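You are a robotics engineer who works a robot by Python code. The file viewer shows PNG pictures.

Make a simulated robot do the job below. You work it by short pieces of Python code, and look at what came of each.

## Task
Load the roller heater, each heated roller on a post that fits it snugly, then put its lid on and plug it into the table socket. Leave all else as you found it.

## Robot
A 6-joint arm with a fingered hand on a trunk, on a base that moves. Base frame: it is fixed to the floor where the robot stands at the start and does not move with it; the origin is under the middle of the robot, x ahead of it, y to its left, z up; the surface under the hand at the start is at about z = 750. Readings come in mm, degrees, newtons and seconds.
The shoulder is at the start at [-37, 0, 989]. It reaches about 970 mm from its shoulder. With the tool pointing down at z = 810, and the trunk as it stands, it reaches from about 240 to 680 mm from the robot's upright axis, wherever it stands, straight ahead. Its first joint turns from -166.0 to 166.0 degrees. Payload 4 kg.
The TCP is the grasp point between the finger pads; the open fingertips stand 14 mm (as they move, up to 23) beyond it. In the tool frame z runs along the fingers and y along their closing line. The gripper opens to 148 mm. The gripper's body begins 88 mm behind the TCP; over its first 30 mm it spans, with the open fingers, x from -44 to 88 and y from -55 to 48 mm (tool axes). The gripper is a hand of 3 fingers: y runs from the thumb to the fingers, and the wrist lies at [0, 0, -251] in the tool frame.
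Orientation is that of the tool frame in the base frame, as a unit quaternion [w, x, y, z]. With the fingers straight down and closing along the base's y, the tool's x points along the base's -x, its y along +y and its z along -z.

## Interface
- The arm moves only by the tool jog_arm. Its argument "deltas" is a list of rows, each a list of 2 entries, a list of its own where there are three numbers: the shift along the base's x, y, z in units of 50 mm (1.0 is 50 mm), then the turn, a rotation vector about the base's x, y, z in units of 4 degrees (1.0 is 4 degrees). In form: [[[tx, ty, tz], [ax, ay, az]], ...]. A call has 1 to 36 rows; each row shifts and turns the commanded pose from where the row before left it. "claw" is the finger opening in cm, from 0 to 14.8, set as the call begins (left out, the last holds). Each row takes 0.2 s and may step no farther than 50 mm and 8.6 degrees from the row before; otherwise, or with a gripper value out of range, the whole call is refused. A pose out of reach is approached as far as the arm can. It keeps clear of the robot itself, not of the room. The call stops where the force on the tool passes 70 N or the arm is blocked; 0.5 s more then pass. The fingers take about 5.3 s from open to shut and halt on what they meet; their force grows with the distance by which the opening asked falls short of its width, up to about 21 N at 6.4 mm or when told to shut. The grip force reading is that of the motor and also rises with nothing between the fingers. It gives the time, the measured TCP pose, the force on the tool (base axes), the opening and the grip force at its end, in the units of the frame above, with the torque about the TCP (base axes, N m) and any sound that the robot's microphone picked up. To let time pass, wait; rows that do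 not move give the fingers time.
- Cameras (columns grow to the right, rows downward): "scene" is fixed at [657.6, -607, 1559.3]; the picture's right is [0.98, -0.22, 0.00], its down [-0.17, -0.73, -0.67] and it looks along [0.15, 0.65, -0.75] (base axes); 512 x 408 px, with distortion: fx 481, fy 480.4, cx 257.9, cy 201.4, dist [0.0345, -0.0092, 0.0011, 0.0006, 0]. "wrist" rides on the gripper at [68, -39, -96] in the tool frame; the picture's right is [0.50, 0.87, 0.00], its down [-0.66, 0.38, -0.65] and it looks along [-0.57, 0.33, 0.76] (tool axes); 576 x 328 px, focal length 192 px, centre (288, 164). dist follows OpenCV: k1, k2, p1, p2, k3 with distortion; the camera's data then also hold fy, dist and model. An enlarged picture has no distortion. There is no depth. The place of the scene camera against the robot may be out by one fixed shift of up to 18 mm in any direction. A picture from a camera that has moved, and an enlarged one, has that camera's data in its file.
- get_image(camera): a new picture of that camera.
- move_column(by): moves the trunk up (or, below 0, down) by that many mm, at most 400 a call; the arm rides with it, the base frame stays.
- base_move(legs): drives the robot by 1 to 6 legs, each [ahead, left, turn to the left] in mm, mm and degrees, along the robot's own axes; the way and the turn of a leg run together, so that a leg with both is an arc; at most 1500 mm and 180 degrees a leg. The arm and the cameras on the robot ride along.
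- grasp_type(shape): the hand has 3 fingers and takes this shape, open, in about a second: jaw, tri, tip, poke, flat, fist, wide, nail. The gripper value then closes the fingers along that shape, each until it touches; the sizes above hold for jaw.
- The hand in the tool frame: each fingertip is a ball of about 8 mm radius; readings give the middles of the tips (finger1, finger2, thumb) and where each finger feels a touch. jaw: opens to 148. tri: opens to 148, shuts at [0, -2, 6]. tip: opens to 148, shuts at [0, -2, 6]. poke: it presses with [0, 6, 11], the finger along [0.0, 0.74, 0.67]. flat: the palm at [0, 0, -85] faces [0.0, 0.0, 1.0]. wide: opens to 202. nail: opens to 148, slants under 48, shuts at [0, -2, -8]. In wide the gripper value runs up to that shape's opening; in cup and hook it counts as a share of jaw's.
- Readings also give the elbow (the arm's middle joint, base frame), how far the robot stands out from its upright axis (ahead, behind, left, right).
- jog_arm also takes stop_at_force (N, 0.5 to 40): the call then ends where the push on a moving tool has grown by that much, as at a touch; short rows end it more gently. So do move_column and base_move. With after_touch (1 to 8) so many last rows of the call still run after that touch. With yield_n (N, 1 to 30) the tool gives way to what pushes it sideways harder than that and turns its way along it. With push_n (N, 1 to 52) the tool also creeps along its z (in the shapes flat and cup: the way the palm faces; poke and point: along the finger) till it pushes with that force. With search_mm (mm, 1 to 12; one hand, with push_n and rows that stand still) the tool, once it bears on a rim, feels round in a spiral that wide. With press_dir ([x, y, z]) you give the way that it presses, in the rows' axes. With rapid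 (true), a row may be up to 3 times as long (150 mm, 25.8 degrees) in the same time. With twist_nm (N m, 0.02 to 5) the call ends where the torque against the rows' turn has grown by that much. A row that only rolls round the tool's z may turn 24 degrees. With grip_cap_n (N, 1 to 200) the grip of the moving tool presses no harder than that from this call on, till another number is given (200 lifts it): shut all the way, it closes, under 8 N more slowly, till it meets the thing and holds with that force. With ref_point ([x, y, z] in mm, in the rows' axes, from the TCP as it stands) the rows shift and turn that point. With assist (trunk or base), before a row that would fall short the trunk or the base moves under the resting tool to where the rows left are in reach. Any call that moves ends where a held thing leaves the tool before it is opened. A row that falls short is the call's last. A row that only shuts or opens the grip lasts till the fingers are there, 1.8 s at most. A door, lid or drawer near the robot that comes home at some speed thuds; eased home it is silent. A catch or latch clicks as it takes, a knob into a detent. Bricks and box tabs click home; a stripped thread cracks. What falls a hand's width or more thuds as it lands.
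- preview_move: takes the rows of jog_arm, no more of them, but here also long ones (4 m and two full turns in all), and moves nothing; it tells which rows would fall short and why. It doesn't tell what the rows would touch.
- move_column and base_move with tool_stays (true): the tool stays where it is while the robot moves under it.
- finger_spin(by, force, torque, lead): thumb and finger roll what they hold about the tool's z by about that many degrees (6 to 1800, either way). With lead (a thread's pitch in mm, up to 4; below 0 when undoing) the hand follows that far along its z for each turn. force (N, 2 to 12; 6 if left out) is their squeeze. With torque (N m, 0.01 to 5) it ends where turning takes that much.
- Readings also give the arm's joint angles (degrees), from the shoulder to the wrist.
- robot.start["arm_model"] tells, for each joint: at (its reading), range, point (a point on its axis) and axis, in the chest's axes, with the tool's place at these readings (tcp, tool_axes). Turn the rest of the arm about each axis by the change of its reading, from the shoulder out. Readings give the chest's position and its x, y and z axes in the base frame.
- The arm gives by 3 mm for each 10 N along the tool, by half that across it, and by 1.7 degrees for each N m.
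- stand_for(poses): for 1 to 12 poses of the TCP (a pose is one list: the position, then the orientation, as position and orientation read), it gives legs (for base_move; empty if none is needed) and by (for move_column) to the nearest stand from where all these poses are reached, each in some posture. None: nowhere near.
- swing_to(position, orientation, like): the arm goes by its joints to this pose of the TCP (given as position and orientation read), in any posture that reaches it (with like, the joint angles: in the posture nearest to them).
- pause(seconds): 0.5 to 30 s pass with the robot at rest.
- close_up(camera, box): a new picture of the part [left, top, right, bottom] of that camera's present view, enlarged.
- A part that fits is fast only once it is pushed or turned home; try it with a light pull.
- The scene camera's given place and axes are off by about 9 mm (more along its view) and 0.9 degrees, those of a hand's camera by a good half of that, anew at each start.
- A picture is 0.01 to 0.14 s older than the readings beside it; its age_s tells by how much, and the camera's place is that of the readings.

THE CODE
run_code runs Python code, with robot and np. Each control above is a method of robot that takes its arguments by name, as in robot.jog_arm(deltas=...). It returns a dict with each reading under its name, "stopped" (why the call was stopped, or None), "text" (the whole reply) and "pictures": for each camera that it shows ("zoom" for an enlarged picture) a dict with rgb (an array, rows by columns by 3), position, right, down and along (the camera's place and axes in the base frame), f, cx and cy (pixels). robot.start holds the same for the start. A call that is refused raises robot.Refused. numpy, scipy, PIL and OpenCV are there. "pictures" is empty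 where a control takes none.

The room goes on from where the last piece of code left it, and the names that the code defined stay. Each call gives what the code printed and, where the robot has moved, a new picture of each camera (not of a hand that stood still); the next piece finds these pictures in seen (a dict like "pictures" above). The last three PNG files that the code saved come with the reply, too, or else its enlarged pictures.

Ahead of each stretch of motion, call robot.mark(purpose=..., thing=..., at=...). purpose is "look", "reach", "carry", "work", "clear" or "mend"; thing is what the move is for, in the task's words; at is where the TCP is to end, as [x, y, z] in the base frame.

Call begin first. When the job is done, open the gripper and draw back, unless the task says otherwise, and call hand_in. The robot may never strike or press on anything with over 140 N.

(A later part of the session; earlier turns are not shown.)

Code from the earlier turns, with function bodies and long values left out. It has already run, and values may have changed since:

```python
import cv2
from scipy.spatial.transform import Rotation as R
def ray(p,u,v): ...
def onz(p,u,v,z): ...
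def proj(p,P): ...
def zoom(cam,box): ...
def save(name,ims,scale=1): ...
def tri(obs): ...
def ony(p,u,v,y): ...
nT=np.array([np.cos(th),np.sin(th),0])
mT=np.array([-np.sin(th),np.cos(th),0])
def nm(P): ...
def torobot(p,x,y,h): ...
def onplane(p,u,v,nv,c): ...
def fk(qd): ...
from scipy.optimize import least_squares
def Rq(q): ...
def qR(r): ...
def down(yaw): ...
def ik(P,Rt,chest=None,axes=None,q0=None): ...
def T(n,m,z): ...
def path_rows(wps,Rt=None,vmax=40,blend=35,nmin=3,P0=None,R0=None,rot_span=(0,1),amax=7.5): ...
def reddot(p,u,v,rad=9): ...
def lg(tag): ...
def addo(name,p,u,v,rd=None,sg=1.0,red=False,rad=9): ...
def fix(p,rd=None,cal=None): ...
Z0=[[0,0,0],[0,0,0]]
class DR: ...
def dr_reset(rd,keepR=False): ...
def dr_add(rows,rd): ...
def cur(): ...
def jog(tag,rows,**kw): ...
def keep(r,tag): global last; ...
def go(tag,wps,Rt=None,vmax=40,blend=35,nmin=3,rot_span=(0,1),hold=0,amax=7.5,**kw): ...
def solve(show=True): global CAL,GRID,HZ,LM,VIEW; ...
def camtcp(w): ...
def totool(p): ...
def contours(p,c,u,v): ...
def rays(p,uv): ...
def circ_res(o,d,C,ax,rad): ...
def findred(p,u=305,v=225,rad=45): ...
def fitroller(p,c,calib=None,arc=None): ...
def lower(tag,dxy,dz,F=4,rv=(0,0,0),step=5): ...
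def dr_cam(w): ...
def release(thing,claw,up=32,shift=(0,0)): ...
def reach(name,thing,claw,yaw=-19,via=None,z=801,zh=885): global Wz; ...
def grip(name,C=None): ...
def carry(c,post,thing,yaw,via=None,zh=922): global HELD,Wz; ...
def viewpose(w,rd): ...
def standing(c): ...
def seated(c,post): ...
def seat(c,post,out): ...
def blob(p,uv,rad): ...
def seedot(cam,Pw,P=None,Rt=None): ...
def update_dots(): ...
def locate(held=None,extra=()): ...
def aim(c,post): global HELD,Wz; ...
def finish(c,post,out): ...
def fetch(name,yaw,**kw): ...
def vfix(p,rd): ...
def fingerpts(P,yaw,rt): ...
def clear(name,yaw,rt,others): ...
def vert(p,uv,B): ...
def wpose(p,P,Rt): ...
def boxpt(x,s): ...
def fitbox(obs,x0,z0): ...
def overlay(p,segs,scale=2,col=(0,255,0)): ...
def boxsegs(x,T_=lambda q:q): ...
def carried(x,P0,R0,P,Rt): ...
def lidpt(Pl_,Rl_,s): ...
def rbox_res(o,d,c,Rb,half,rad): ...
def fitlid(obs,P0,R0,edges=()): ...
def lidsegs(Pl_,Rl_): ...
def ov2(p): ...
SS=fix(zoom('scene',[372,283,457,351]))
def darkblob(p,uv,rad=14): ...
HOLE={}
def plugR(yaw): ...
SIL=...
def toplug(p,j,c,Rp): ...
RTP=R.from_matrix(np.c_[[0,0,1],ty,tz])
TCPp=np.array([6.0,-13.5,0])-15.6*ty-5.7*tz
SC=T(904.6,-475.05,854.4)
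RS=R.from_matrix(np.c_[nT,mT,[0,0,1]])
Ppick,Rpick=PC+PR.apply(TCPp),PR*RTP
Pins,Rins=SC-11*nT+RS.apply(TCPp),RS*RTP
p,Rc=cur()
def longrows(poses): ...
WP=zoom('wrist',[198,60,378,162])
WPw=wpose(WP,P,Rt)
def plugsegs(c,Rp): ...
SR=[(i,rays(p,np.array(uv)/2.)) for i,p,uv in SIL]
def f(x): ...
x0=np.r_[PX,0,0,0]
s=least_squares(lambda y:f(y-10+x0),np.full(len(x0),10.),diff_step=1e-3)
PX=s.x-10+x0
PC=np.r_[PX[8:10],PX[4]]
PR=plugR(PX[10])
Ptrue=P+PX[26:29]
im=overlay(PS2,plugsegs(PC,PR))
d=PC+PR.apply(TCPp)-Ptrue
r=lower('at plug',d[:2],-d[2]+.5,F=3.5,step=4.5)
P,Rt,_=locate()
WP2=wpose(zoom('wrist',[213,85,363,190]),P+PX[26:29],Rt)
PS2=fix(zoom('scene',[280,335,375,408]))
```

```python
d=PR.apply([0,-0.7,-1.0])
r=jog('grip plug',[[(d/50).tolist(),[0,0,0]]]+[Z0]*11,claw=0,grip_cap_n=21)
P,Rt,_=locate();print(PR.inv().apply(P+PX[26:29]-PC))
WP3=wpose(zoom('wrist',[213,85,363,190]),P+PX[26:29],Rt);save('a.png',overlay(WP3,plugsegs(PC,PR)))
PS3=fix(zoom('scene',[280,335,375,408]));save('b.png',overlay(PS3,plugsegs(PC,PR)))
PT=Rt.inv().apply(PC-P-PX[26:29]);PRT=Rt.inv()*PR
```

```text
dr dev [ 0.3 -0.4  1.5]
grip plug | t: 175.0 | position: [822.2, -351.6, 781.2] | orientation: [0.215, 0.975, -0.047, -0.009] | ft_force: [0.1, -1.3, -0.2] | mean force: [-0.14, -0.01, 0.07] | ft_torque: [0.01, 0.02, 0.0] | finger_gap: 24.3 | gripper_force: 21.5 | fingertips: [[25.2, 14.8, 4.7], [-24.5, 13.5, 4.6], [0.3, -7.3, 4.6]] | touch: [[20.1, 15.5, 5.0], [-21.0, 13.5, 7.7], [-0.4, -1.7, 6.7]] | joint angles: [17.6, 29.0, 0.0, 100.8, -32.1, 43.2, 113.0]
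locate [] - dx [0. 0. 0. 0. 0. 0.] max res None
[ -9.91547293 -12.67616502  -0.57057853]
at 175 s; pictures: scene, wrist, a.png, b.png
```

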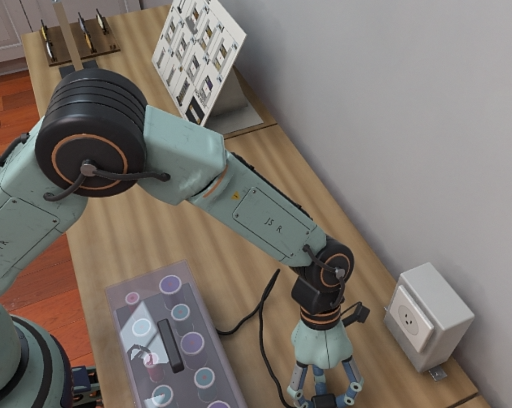

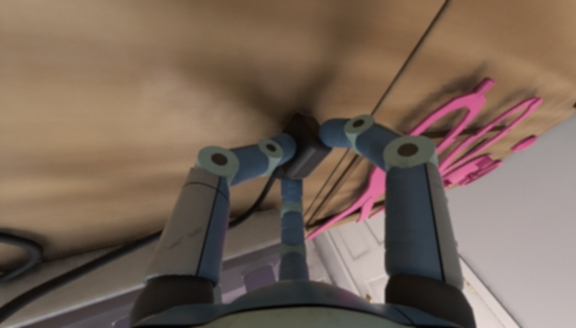

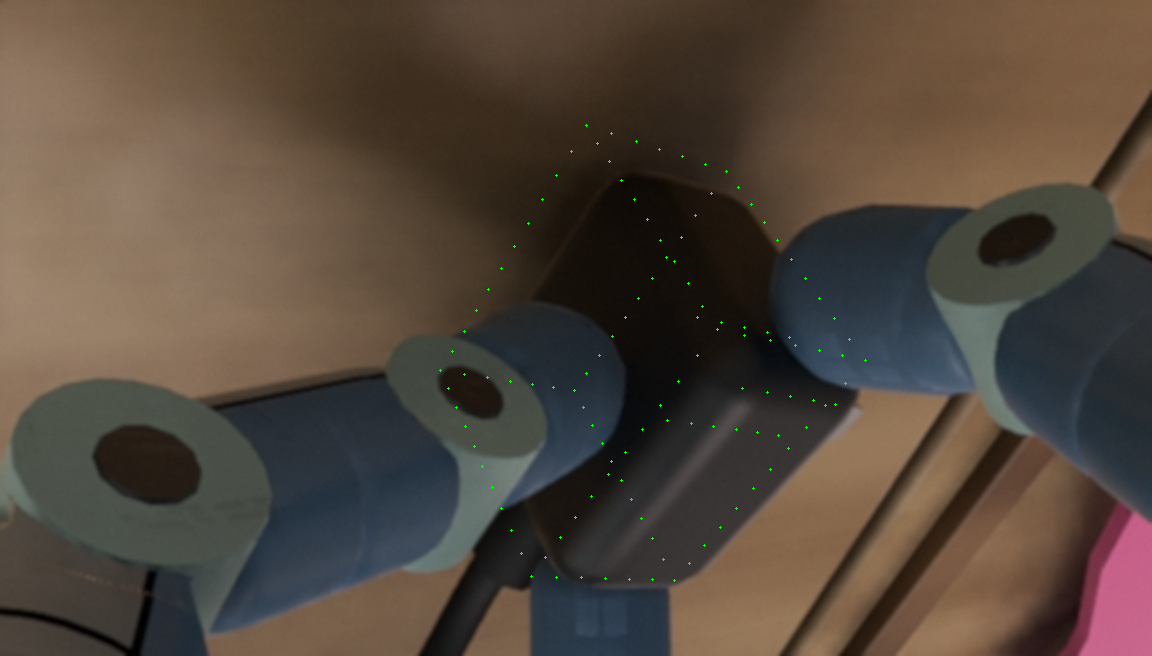

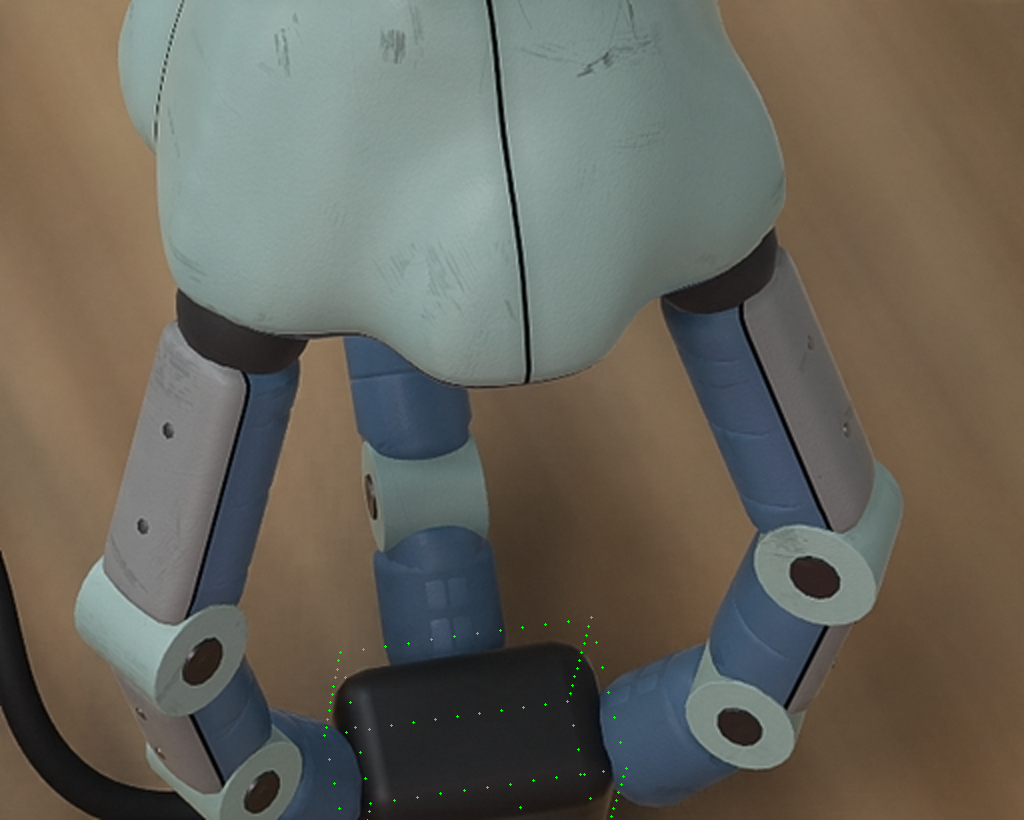

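```python
robot.mark(purpose='carry',thing='plug',at=Pins.round(1).tolist())
p,Rc=cur();Ppre=Pins-52*nT
rows=[[[0,0,k/50],[0,0,0]] for k in (4,9,13,14)]+path_rows([p+[5,2,85],Ppre],Rins,blend=40,P0=p+[0,0,40],R0=Rc,amax=7.5)
print(len(rows),robot.preview_move(deltas=rows)['text'])
assert robot.preview_move(deltas=rows)['text'].startswith('every')
r=jog('pre socket',rows+[Z0])
P,Rt,_=locate();print(nm(P))
WQ=wpose(zoom('wrist',[213,85,453,222]),P,Rt);save('a.png',overlay(WQ,plugsegs(P+Rt.apply(PT),Rt*PRT)))
SQ=fix(zoom('scene',[345,290,430,358]));save('b.png',SQ,2)
```

```text
24 every row is in reach
fingertips at the last pose, as now bent (base frame): [[924.0, -318.0, 880.0], [923.0, -318.0, 830.0], [903.0, -314.0, 855.0]]
dr dev [-0.6  1.4 -1. ]
pre socket | t: 180.5 | position: [908.2, -318.2, 853.7] | orientation: [-0.435, 0.558, 0.435, 0.558] | ft_force: [-0.1, 0.3, -1.4] | ft_torque: [-0.01, 0.03, 0.0] | finger_gap: 23.9 | gripper_force: 21.0 | fingertips: [[25.2, 14.8, 4.7], [-25.0, 14.0, 4.3], [0.2, -7.0, 4.5]] | touch: [[20.9, 14.5, 4.8], [-22.6, 14.2, 6.1], [0.0, -2.4, 7.4]] | joint angles: [44.7, 65.0, 0.0, 59.6, 82.1, 109.6, -45.5]
locate [] - dx [0. 0. 0. 0. 0. 0.] max res None
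[ 830.4 -486.5  853.9]
at 180 s; pictures: scene, wrist, a.png, b.png
```

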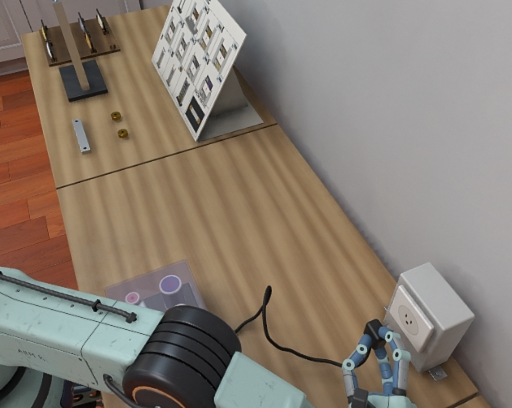

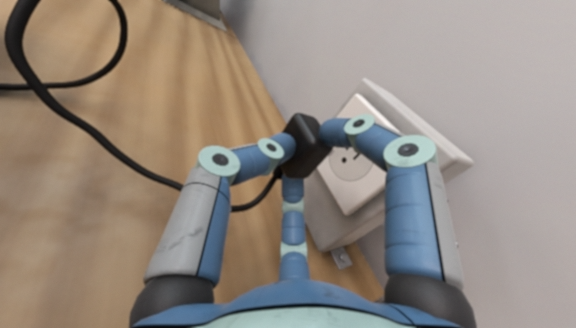

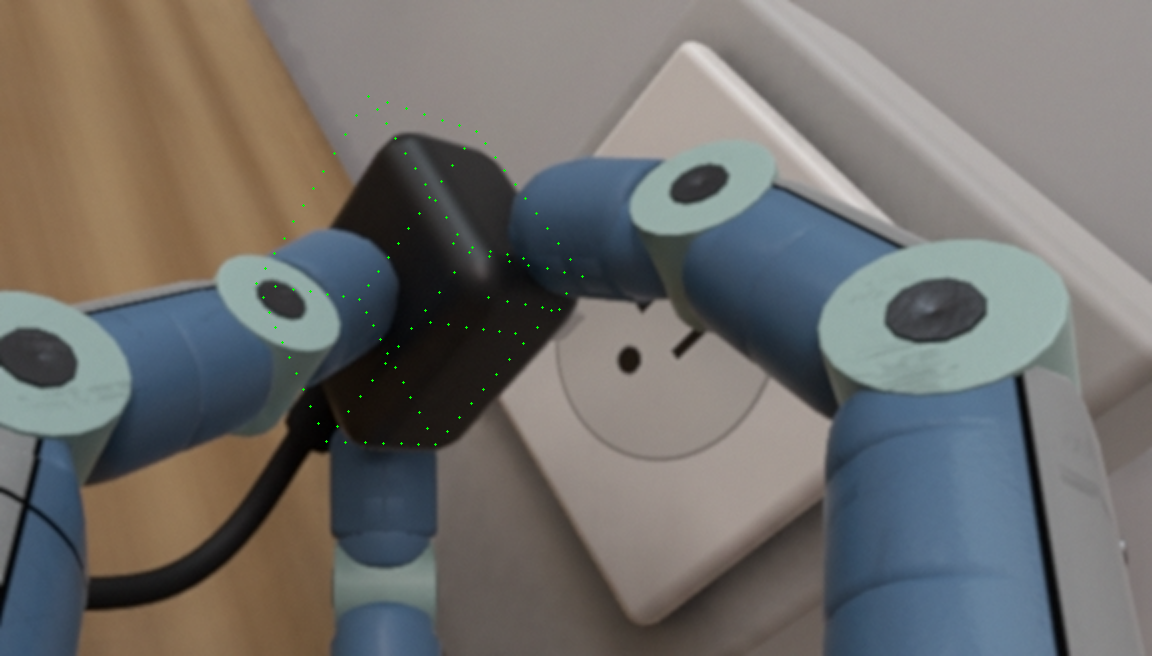

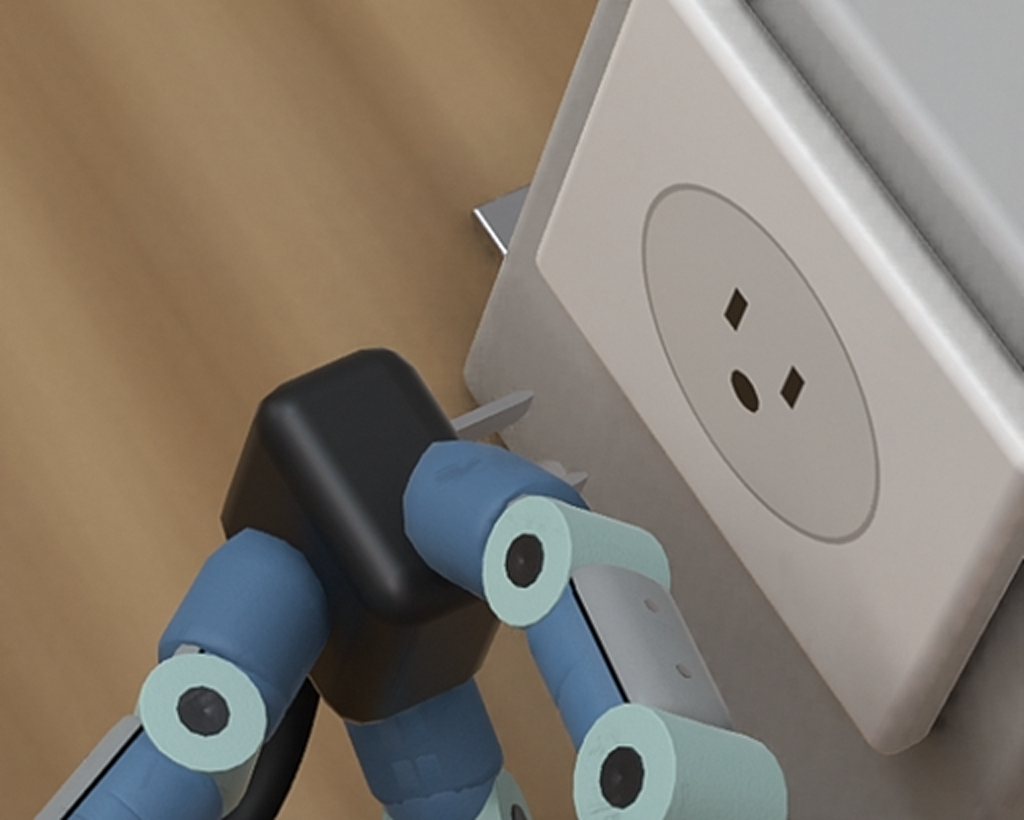

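```python
from scipy.ndimage import map_coordinates
def snap(p,pts,half=4):
    pts=np.array(pts,float)/2;g=cv2.GaussianBlur(p['rgb'].astype(float).mean(-1),(0,0),.6);g2=cv2.GaussianBlur(g,(0,0),2.5);gy,gx=np.gradient(g2);out=[]
    for u,v in pts:
        n=np.array([map_coordinates(a,[[v-.5],[u-.5]],order=1,mode='nearest')[0] for a in(gx,gy)]);n/=np.linalg.norm(n);t=np.linspace(-half,half,41)
        pr=map_coordinates(g,[v-.5+t*n[1],u-.5+t*n[0]],order=1,mode='nearest');d=np.clip(np.gradient(pr),0,None);d=np.clip(d-.5*d.max(),0,None)
        out.append([u,v]+n*(d@t)/d.sum())
    return np.array(out)
SRall=[(i,rays(p,snap(p,uv,3))) for i,p,uv in SIL]
uvW=[(345,205),(365,173),(385,146),(408,132),(440,137),(470,146),(493,161),(510,183),(574,305),(545,338),(520,364),(495,392),(470,422),(450,443),(420,449),(380,448),(345,425),(332,402)]
uvS=[(223,515),(235,475),(250,428),(262,399),(290,380),(330,363),(365,350),(392,350),(412,369),(432,399),(449,423),(492,640),(480,668),(450,687),(410,706),(372,721),(343,715),(322,694)]
uvP2=[(585,186),(545,250),(505,315),(470,390),(490,450),(520,520),(548,572),(600,584),(660,585),(690,573),(740,520),(790,462),(835,402),(846,370),(825,325),(785,268),(735,204),(690,183),(635,166),(605,168)]
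SRall.append((1,rays(WP2,snap(WP2,uvP2,3))))
RW=rays(WQ,snap(WQ,uvW,3));RSc=rays(SQ,snap(SQ,uvS,3))
def ringpts(p,c,rad,angs):
    g=cv2.GaussianBlur(p['rgb'].astype(float).mean(-1),(0,0),.7);out=[]
    for a in np.radians(angs):
        rr=np.linspace(rad-2.5,rad+2.5,51);Q=c+rr[:,None]*(np.cos(a)*mT+np.sin(a)*np.array([0,0,1]));uv=proj(p,Q)
        pr=map_coordinates(g,[uv[:,1]-.5,uv[:,0]-.5],order=1);w=np.clip(np.median(pr)-pr-.5*(np.median(pr)-pr.min()),0,None);out.append(w@uv/w.sum())
    return np.array(out)
ring=np.array([onplane(SS,*uv,nT,904.6) for uv in ringpts(SS,SC,25,range(0,360,15))])
sc=least_squares(lambda x:np.hypot(ring@mT-x[0],ring[:,2]-x[1])-x[2],[-475,854,25]);print('ring',sc.x,sc.fun.std());RC=T(904.6,*sc.x[:2]);RR=sc.x[2]
HS_={k:onplane(SS,*darkblob(SS,proj(SS,Q)[0]),nT,904.6) for k,Q in HOLE.items()};print({k:nm(v) for k,v in HS_.items()})
gW=darkblob(WQ,(314.5,179.5),6);print('G in wrist',nm(onplane(WQ,*gW,nT,904.6)))
im=overlay(WQ,[]);
for uv in proj(WQ,RC+RR*np.array([np.cos(a)*mT+np.sin(a)*np.array([0,0,1]) for a in np.radians(range(150,320,10))])): cv2.circle(im,tuple((uv*2).astype(int)),1,(0,255,0),-1)
for uv in snap(WQ,uvW,3): cv2.circle(im,tuple((uv*2).astype(int)),2,(255,0,0),-1)
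save('a.png',im)
nS=len(SRall)
ringW=rays(WQ,ringpts(WQ,RC+(onplane(WQ,*gW,nT,904.6)-HS_['G']),RR,range(170,300,10)));gray=ray(WQ,*gW)
def f(x,det=False):
    out=[]
    for j,(i,(o,d)) in enumerate(SRall):
        out+=list(rbox_res(o+x[20+3*j:23+3*j],d,np.r_[x[5+3*i:7+3*i],x[4]],plugR(x[7+3*i]),x[:3]/2,x[3])/.2)
    c=x[11:14];Rp=RS*R.from_rotvec(np.radians(x[14:17]));dw=x[17:20]
    a=rbox_res(RW[0]+dw,RW[1],c,Rp,x[:3]/2,x[3])/.2;b=rbox_res(*RSc,c,Rp,x[:3]/2,x[3])/.2
    e=np.r_[circ_res(ringW[0]+dw,ringW[1],RC,nT,RR)/.4,np.cross(HS_['G']-gray[0]-dw,gray[1])/.15]
    if det: print(a.round(1),b.round(1),e.round(1))
    return np.r_[out,a,b,e,dw/1.0,x[20:]/1.0,(x[4]-x[1]/2-751)/1]
x0=np.r_[PX[:11],P+Rt.apply(PT),0,0,0,0,0,0,np.zeros(3*nS)]
s=least_squares(lambda y:f(y-10+x0),np.full(len(x0),10.),diff_step=1e-3,max_nfev=15);X=s.x-10+x0;f(X,True)
print(X[:11].round(2),'plug',nm(X[11:14]),'rot',X[14:17].round(2),'dw',nm(X[17:20]),'sd',np.sqrt(np.diag(np.linalg.inv(s.jac.T@s.jac)))[11:20].round(2))
Cp=X[11:14];Rp=RS*R.from_rotvec(np.radians(X[14:17]));save('b.png',overlay(SQ,plugsegs(Cp,Rp)))
```

```text
ring [-475.02995386  854.9622593    24.6405388 ] 0.05877107798444491
{'L': array([ 904.6, -468.7,  858.9]), 'R': array([ 904.6, -481.4,  858.9]), 'G': array([ 904.6, -475. ,  847.1])}
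G in wrist [ 904.6 -476.4  846. ]
[ 0.3  0.5 -0.3 -0.6 -0.6  0.1 -0.2  0.3 -0.1  0.6  0.3  0.3  0.7 -0.3
 -0.9 -1.5 -0.8  2.1] [ 0.5  0.8  0.9 -0.2  0.1  0.1 -0.4  0.2  0.2 -0.2 -0.1  1.7  1.3  0.1
  0.1 -1.4  0.6  0.1] [-0.1 -0.   0.   0.1  0.1  0.1  0.1  0.   0.1 -0.1 -0.1 -0.1 -0.2 -0.2
  0.1 -0.2]
[  23.2    35.18   39.33    5.73  768.21  824.25 -365.1    10.28  822.6
 -360.91   -4.88] plug [ 843.4 -474.9  854.8] rot [0.2  0.77 0.14] dw [-0.4  1.1  1.2] sd [0.12 0.12 0.21 0.48 0.62 0.63 0.23 0.23 0.2 ]
at 180 s; pictures: a.png, b.png
```

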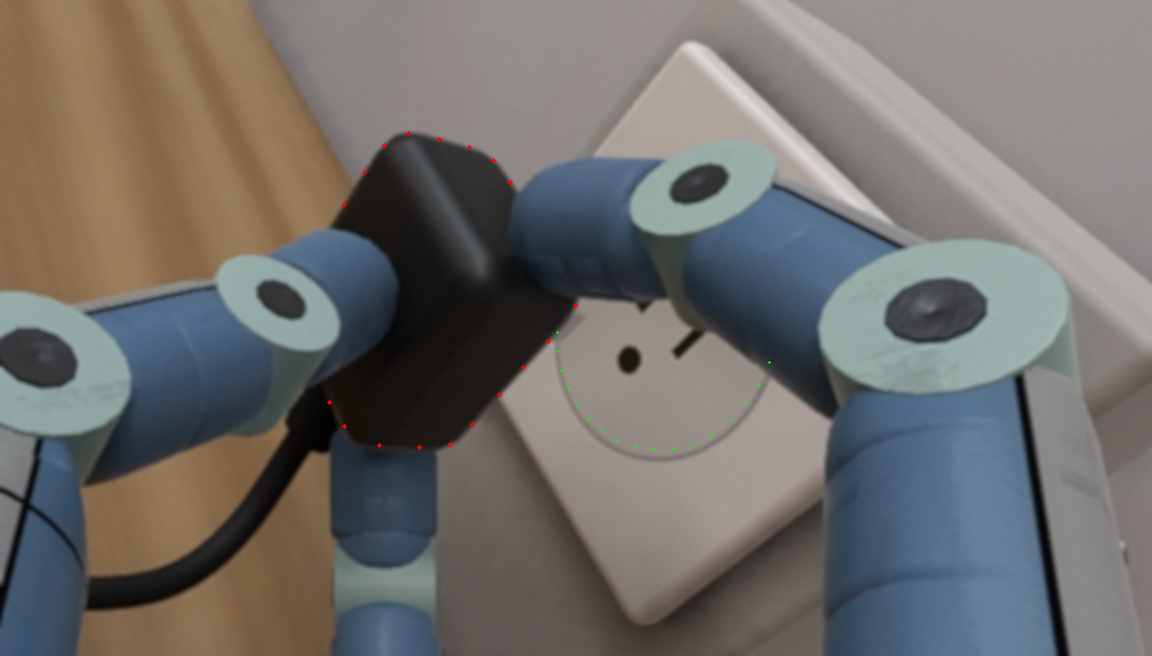

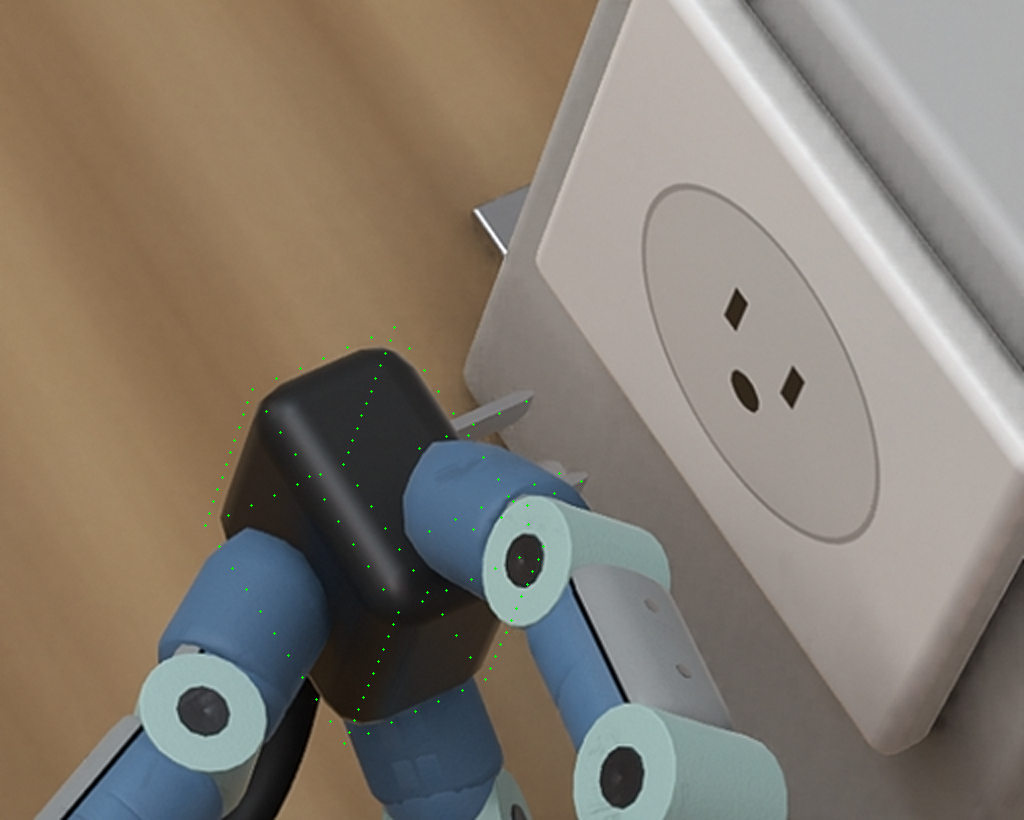

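```python
Ptr=P+X[17:20];PT=Rt.inv().apply(Cp-Ptr);PRT=Rt.inv()*Rp;PH=X[:3]/2;PRAD=X[3]
def contact3d(o,d,c,Rb):
    t=np.linspace(-40,40,801)[:,None]+(d@(c-o))[None];Q=o+t[...,None]*d;L=(Q-c)@Rb.as_matrix();D=np.linalg.norm(np.maximum(np.abs(L)-(PH-PRAD),0),axis=2);return L[D.argmin(0),np.arange(len(d))]
CS3=contact3d(*RSc,Cp,Rp)
r=go('near socket',[cur()[0]+26.5*nT+[0,0,.4]],vmax=10,hold=1)
def plugnow(box=[365,285,450,353]):
    P,Rt,_=locate();W=wpose(zoom('wrist',[213,85,453,222]),P,Rt);S=fix(zoom('scene',box));return P,Rt,W,S
P,Rt,WQ2,SQ2=plugnow();c=Cp+26.5*nT+[0,0,.4];print(nm(P),nm(P+X[17:20]+Rt.apply(PT)))
print('plug shift in hand px',(snap(WQ2,uvW,3)-snap(WQ,uvW,3)).round(1).tolist())
im=overlay(SQ2,[])
for uv in proj(SQ2,c+Rp.apply(CS3)): cv2.circle(im,tuple((uv*2).astype(int)),2,(0,255,0),-1)
save('a.png',WQ2,2);save('b.png',im)
```

```text
dr dev [-0.4  0.3 -0.2]
near socket | t: 182.2 | position: [934.4, -314.0, 854.7] | orientation: [-0.435, 0.558, 0.433, 0.557] | ft_force: [-0.1, 0.0, 0.3] | ft_torque: [0.0, 0.01, -0.04] | finger_gap: 24.3 | gripper_force: 21.0 | fingertips: [[25.2, 14.8, 4.7], [-25.4, 13.8, 5.5], [0.2, -7.0, 4.5]] | touch: [[20.1, 14.8, 5.1], [-21.5, 13.3, 6.9], [0.4, -3.5, 6.7]] | joint angles: [43.1, 68.2, 0.0, 51.6, 84.7, 108.8, -40.4]
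locate [] - dx [0. 0. 0. 0. 0. 0.] max res None
[ 857.2 -486.5  854.3] [ 870.2 -474.9  855.2]
plug shift in hand px [[-0.6, -0.4], [-0.5, -0.3], [-0.2, -0.2], [-0.0, -0.1], [0.0, -0.1], [-0.0, 0.1], [-0.3, 0.3], [-0.5, 0.3], [-0.5, -0.2], [-0.1, -0.7], [-0.5, -0.3], [-0.8, -0.1], [-0.7, -0.7], [-0.4, -0.6], [0.0, -0.1], [-0.1, -0.4], [-0.9, 0.7], [-0.9, -0.6]]
at 182 s; pictures: scene, wrist, a.png, b.png
```

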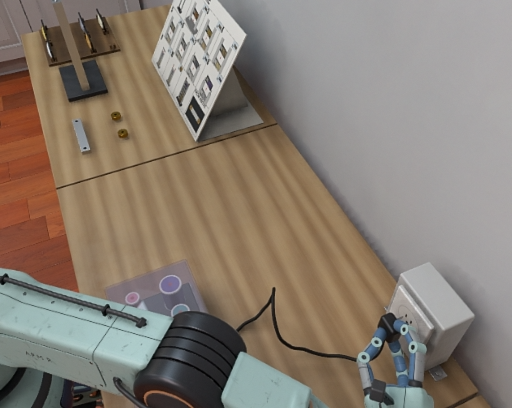

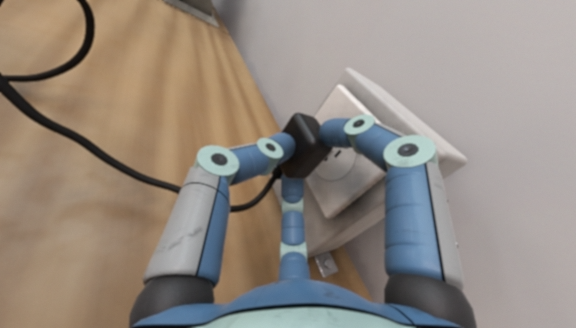

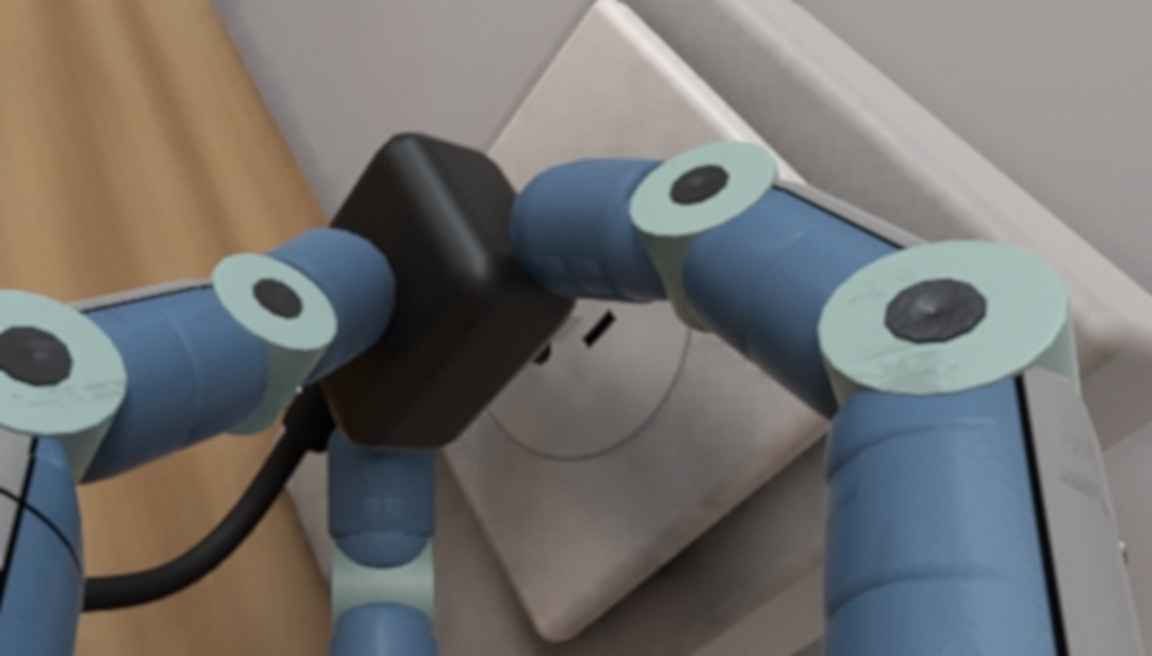

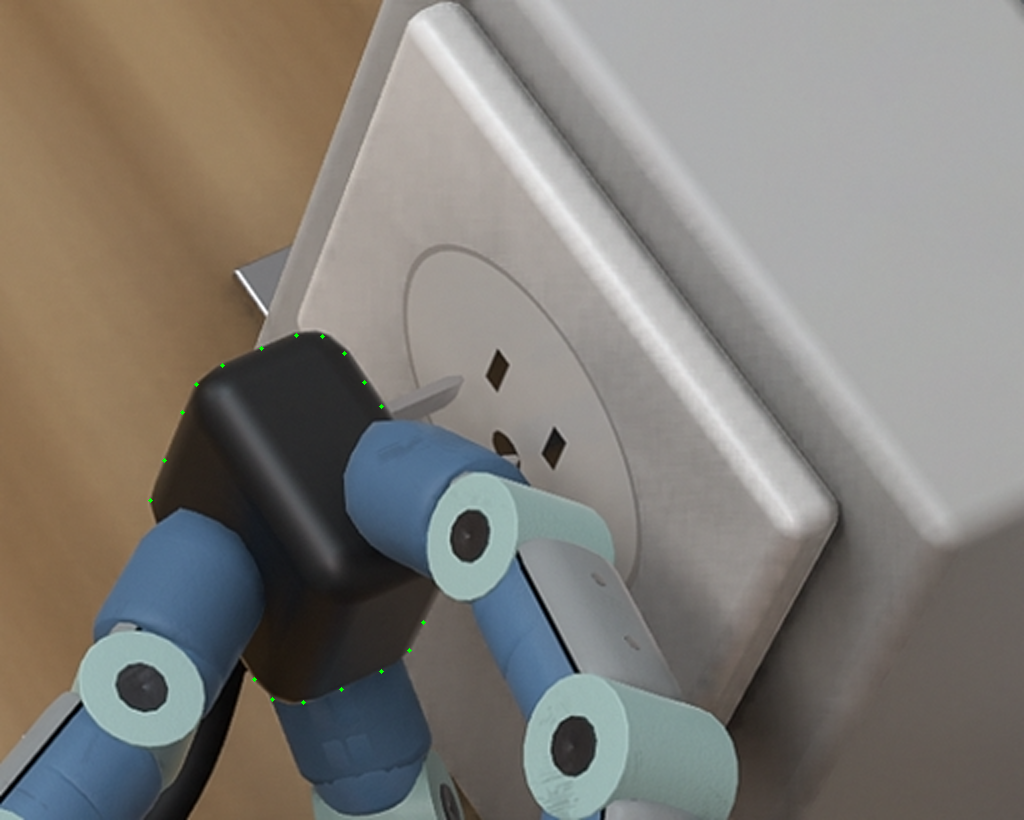

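```python
robot.mark(purpose='work',thing='plug',at=Pins.round(1).tolist())
r=jog('insert',[[(2.5*nT/50).tolist(),[0,0,0]]]*11,stop_at_force=20);print(r['stopped'],nm(np.array(r['ft_force'])))
P,Rt,WQ3,SQ3=plugnow();c=P+X[17:20]+Rt.apply(PT);print(nm(P),nm(c))
def ovS(S,c,Rp):
    im=overlay(S,[])
    for uv in proj(S,c+Rp.apply(CS3)): cv2.circle(im,tuple((uv*2).astype(int)),2,(0,255,0),-1)
    return im
HOME=T(904.6-11.3,-475.03,854.96)
save('a.png',WQ3,2);save('b.png',ovS(SQ3,HOME,RS))
```

```text
dr dev [-6.  -3.4  0. ]
insert | t: 184.9 | position: [955.7, -312.4, 854.7] | orientation: [-0.437, 0.557, 0.436, 0.556] | ft_force: [-18.5, -2.7, -1.6] | ft_torque: [-0.05, 0.02, 0.19] | finger_gap: 24.9 | gripper_force: 21.7 | fingertips: [[24.2, 11.5, 5.6], [-24.9, 11.2, 5.3], [0.4, -9.8, 5.1]] | touch: [[20.2, 11.7, 4.6], [-21.4, 9.9, 7.3], [0.6, -5.5, 6.3]] | joint angles: [41.8, 72.8, 0.0, 41.0, 86.9, 108.5, -33.9]
None [-18.7   0.9  -1.6]
locate [] - dx [0. 0. 0. 0. 0. 0.] max res None
[ 878.5 -488.9  854.5] [ 891.4 -477.2  855.3]
at 185 s; pictures: scene, wrist, a.png, b.png
```

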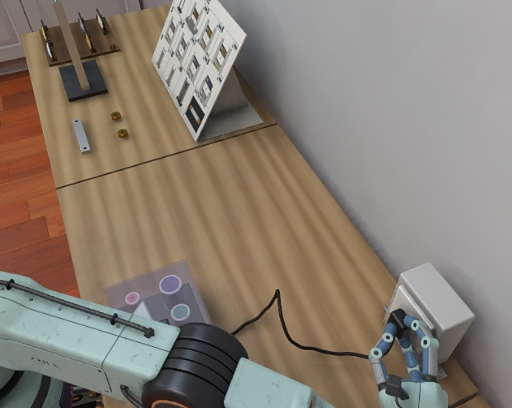

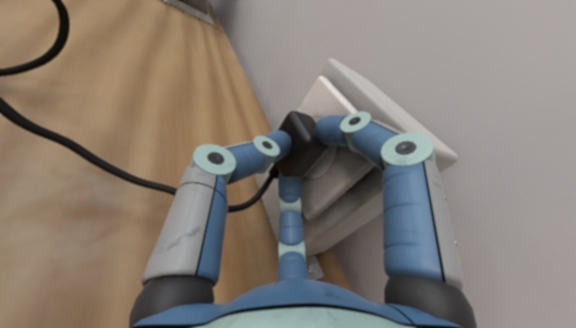

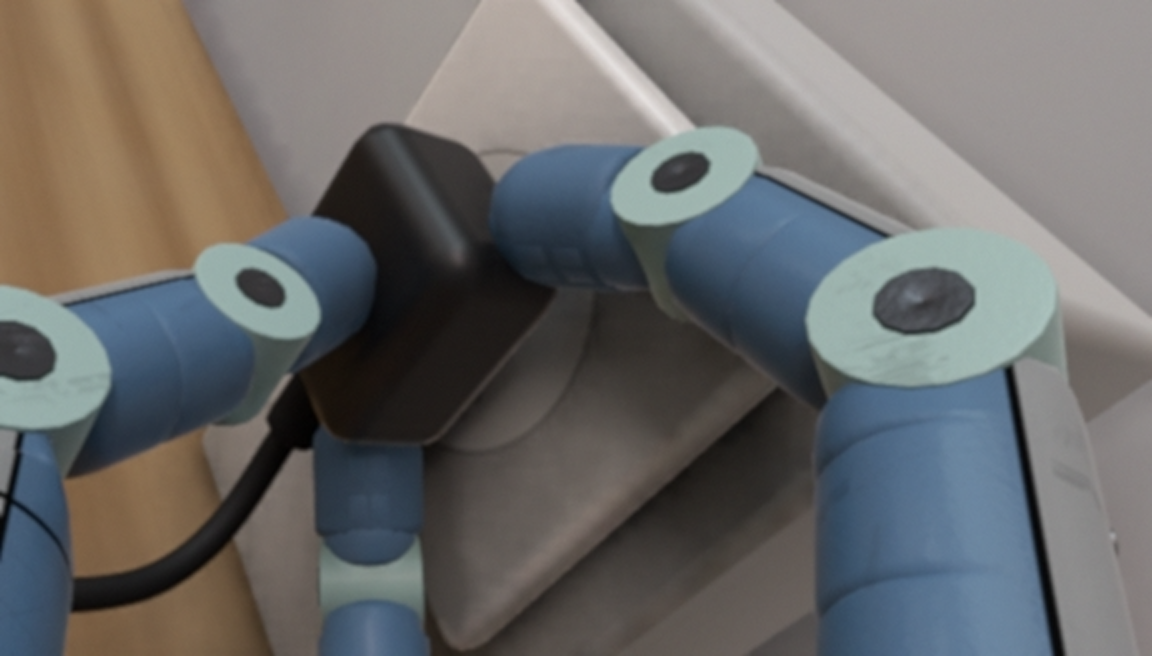

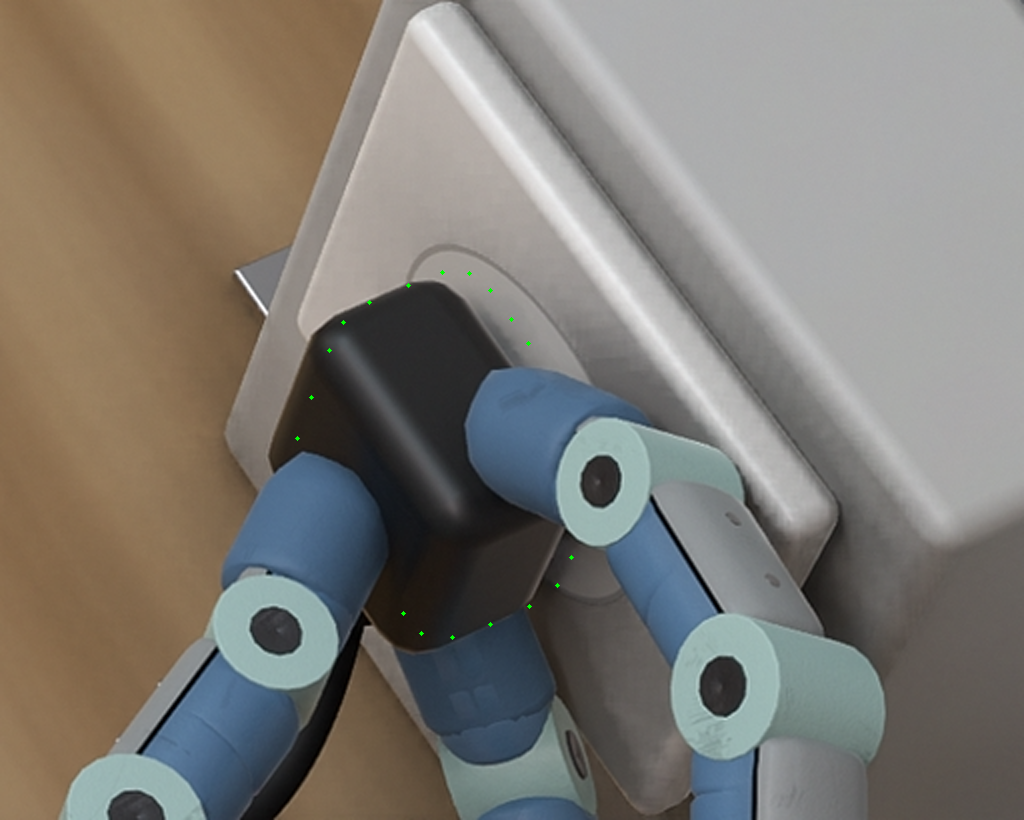

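```python
r=jog('insert2',[[((1.5*nT+.2*mT)/50).tolist(),[0,0,0]]]*6,stop_at_force=18);print(r['stopped'],nm(np.array(r['ft_force'])))
P,Rt,WQ4,SQ4=plugnow();print(nm(P))
save('a.png',WQ4,2);save('b.png',ovS(SQ4,HOME,RS))
```

```text
dr dev [-8.2 -4.7  1.3]
insert2 | t: 186.3 | position: [961.0, -311.4, 856.1] | orientation: [-0.438, 0.557, 0.435, 0.556] | ft_force: [-29.0, -4.8, -1.1] | ft_torque: [0.01, 0.17, -0.02] | finger_gap: 24.6 | gripper_force: 21.1 | fingertips: [[25.7, 8.7, 4.2], [-25.4, 9.8, 5.1], [0.2, -12.1, 6.3]] | touch: [[19.7, 8.6, 5.3], [-23.4, 6.6, 8.0], [0.3, -8.2, 7.5]] | joint angles: [41.6, 73.9, 0.0, 38.5, 87.6, 108.2, -32.2] | heard: snap
None [-29.4   0.8  -1.1]
locate [] - dx [0. 0. 0. 0. 0. 0.] max res None
[ 883.7 -489.5  855.5]
at 186 s; pictures: scene, wrist, a.png, b.png
```

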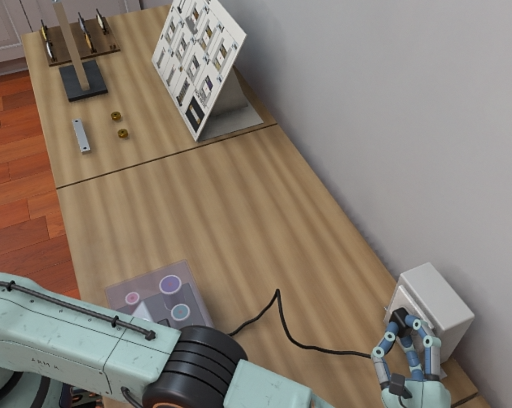

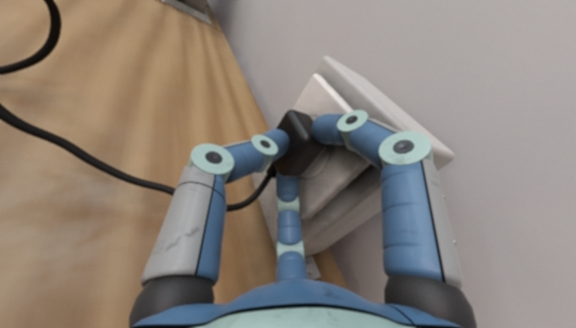

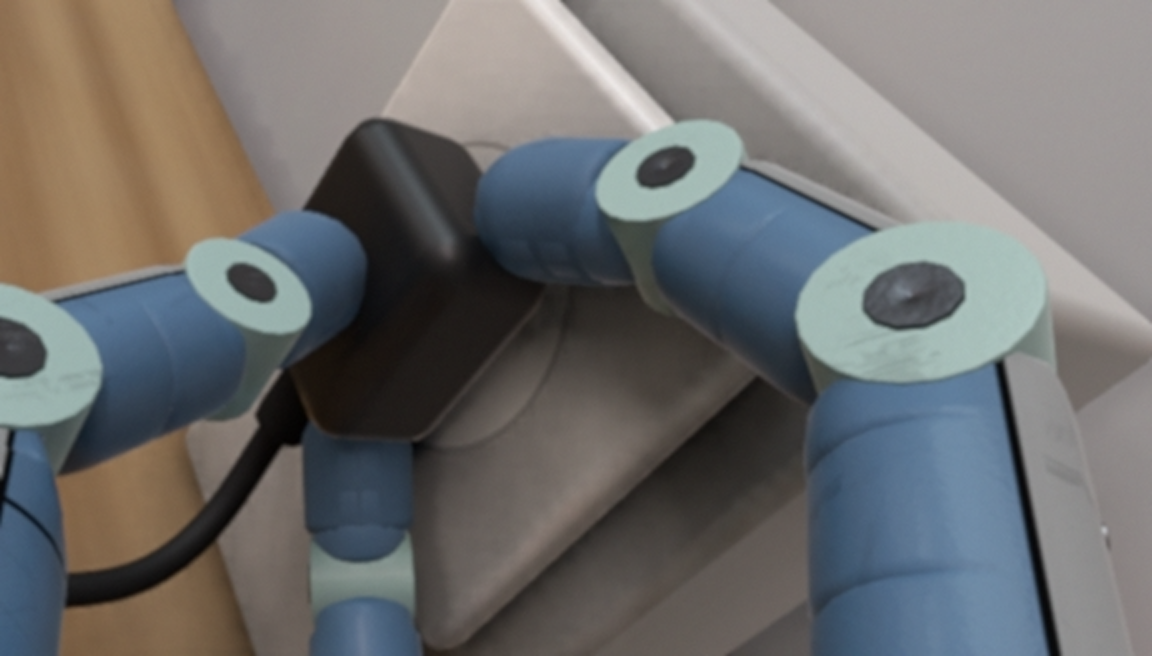

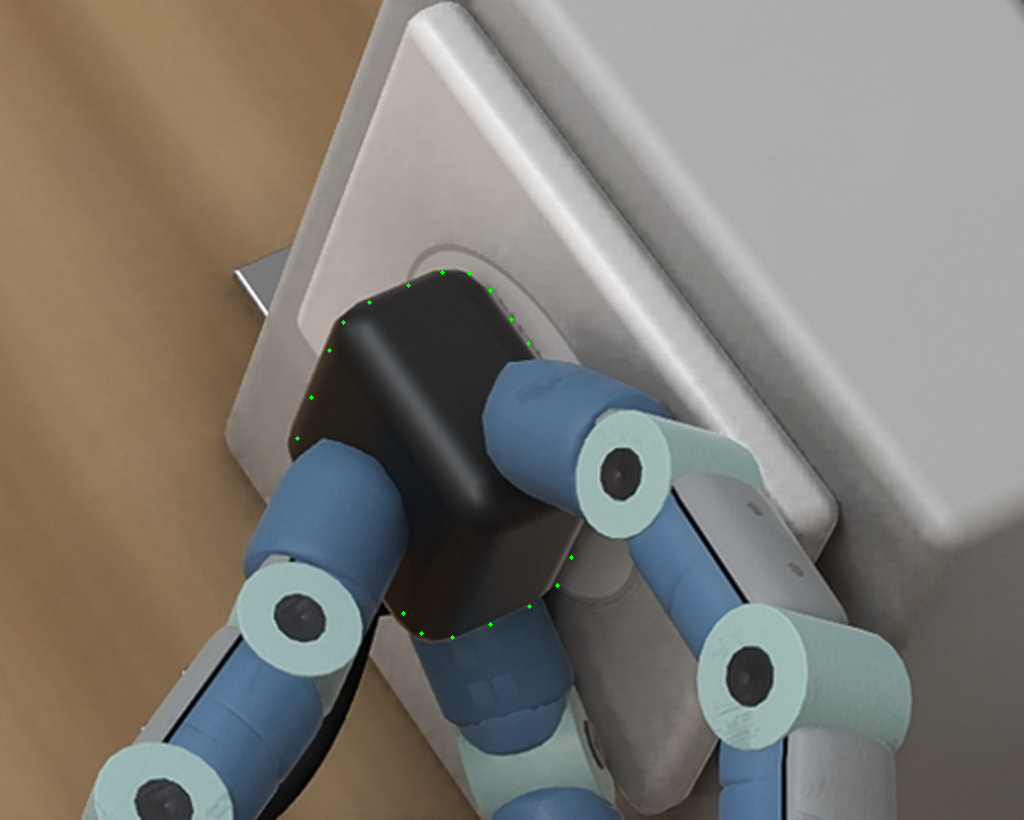

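```python
r=jog('tug',[[((-2.5*nT-.1*mT)/50).tolist(),[0,0,0]]]*6+[Z0]*3);print(r['stopped'],nm(np.array(r['mean force'])))
P,Rt,WQ5,SQ5=plugnow();print(nm(P))
save('a.png',WQ5,2);save('b.png',ovS(SQ5,HOME,RS))
```

```text
dr dev [3.9 0.3 1. ]
tug | t: 188.4 | position: [956.4, -310.9, 856.1] | orientation: [-0.432, 0.559, 0.435, 0.559] | ft_force: [1.5, -3.7, 0.6] | mean force: [0.99, -3.22, 0.46] | ft_torque: [-0.12, 0.02, -0.06] | finger_gap: 23.9 | gripper_force: 21.0 | fingertips: [[25.6, 12.2, 5.2], [-25.2, 12.9, 5.1], [0.2, -8.5, 5.3]] | touch: [[20.1, 10.9, 5.0], [-22.1, 10.8, 7.8], [-0.1, -4.5, 6.8]] | joint angles: [41.9, 71.6, 0.0, 43.3, 86.8, 107.9, -35.4]
None [ 0.4 -3.3  0.5]
locate [] - dx [0. 0. 0. 0. 0. 0.] max res None
[ 879.6 -487.6  854.5]
at 188 s; pictures: scene, wrist, a.png, b.png
```

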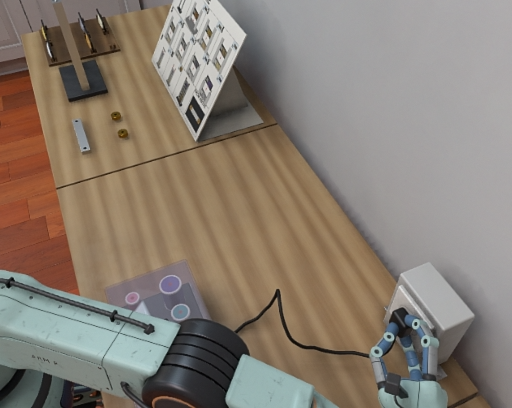

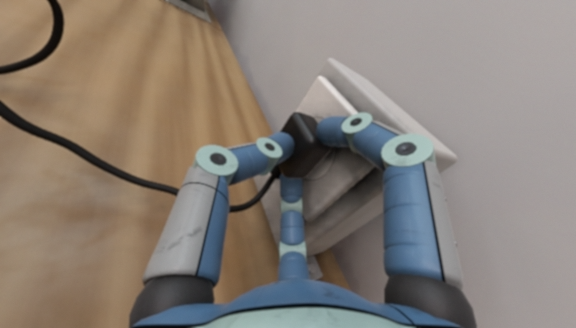

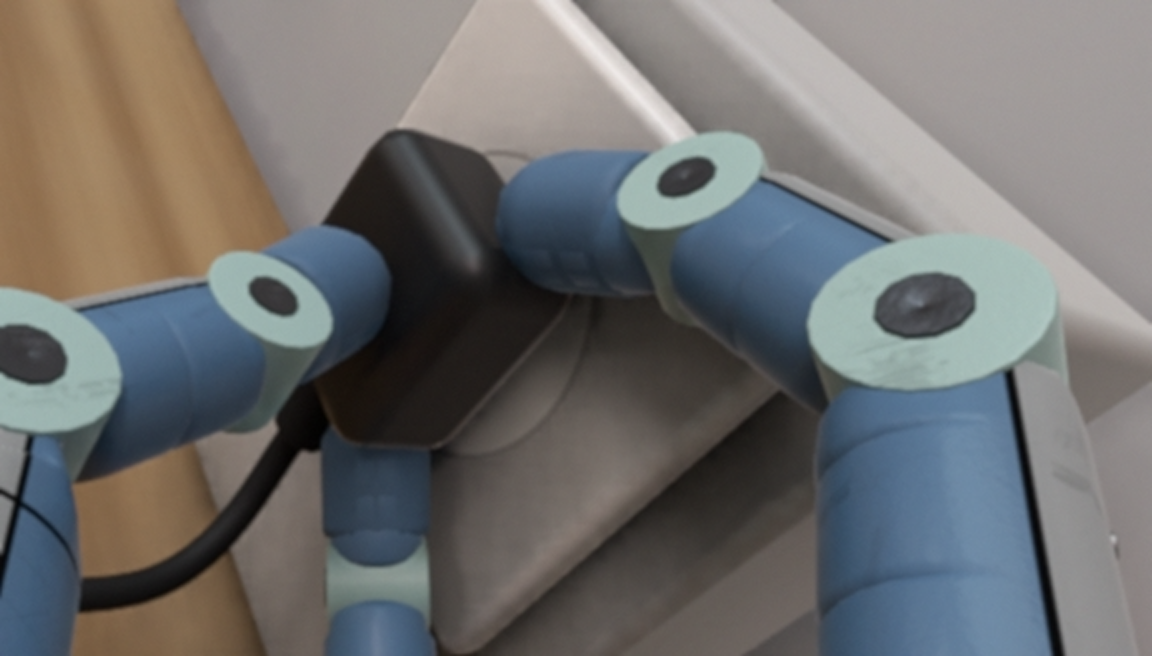

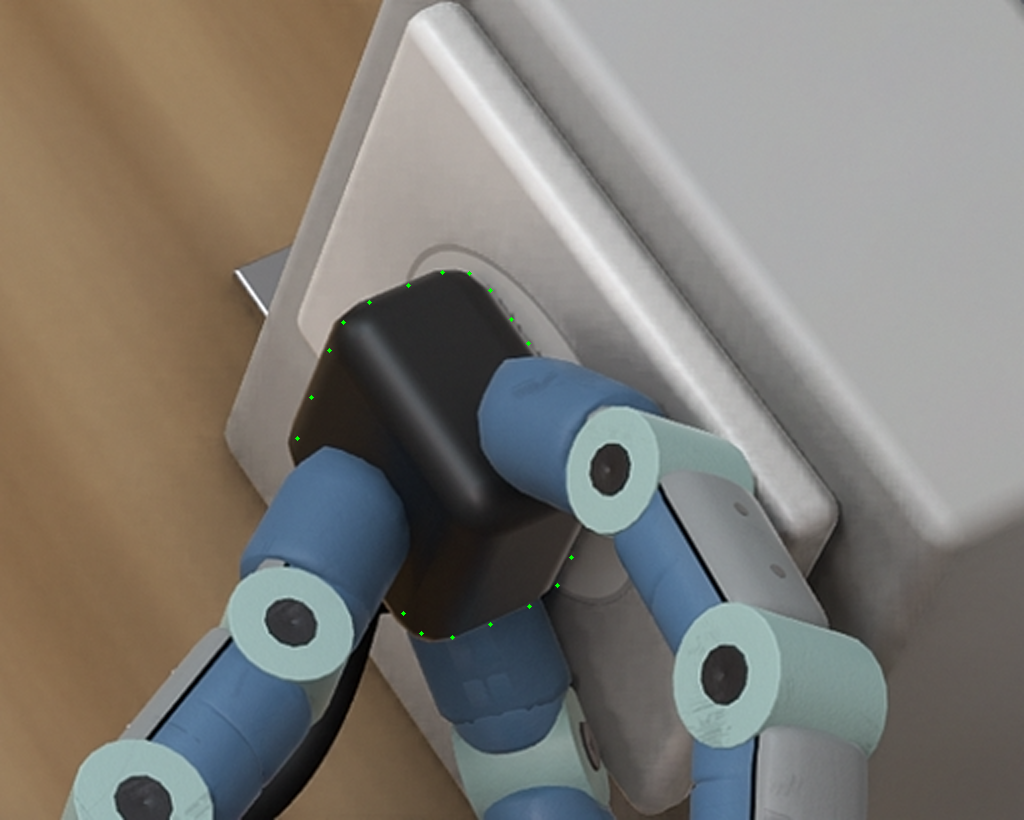

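```python
r=jog('tug2',[[((-1.25*nT-.5*mT)/50).tolist(),[0,0,0]]]*2+[Z0]*2);print(r['stopped'],nm(np.array(r['ft_force'])))
P,Rt,WQ6,SQ6=plugnow();print(nm(P))
save('b.png',ovS(SQ6,HOME,RS))
```

```text
dr dev [ 5.4  2.8 -0.2]
tug2 | t: 189.3 | position: [955.8, -310.0, 854.9] | orientation: [-0.433, 0.558, 0.435, 0.559] | ft_force: [7.7, 0.3, -0.2] | mean force: [7.04, 0.68, 0.08] | ft_torque: [-0.08, 0.01, -0.13] | finger_gap: 24.0 | gripper_force: 21.2 | fingertips: [[24.5, 12.8, 5.6], [-24.9, 13.7, 5.2], [-0.4, -6.6, 4.3]] | touch: [[19.8, 13.6, 4.6], [-22.3, 11.9, 8.3], [0.0, -3.4, 6.7]] | joint angles: [41.9, 71.4, 0.0, 43.9, 86.7, 108.0, -35.8]
None [ 7.6 -1.2 -0.2]
locate [] - dx [0. 0. 0. 0. 0. 0.] max res None
[ 878.3 -486.7  854.3]
at 189 s; pictures: scene, wrist, b.png
```

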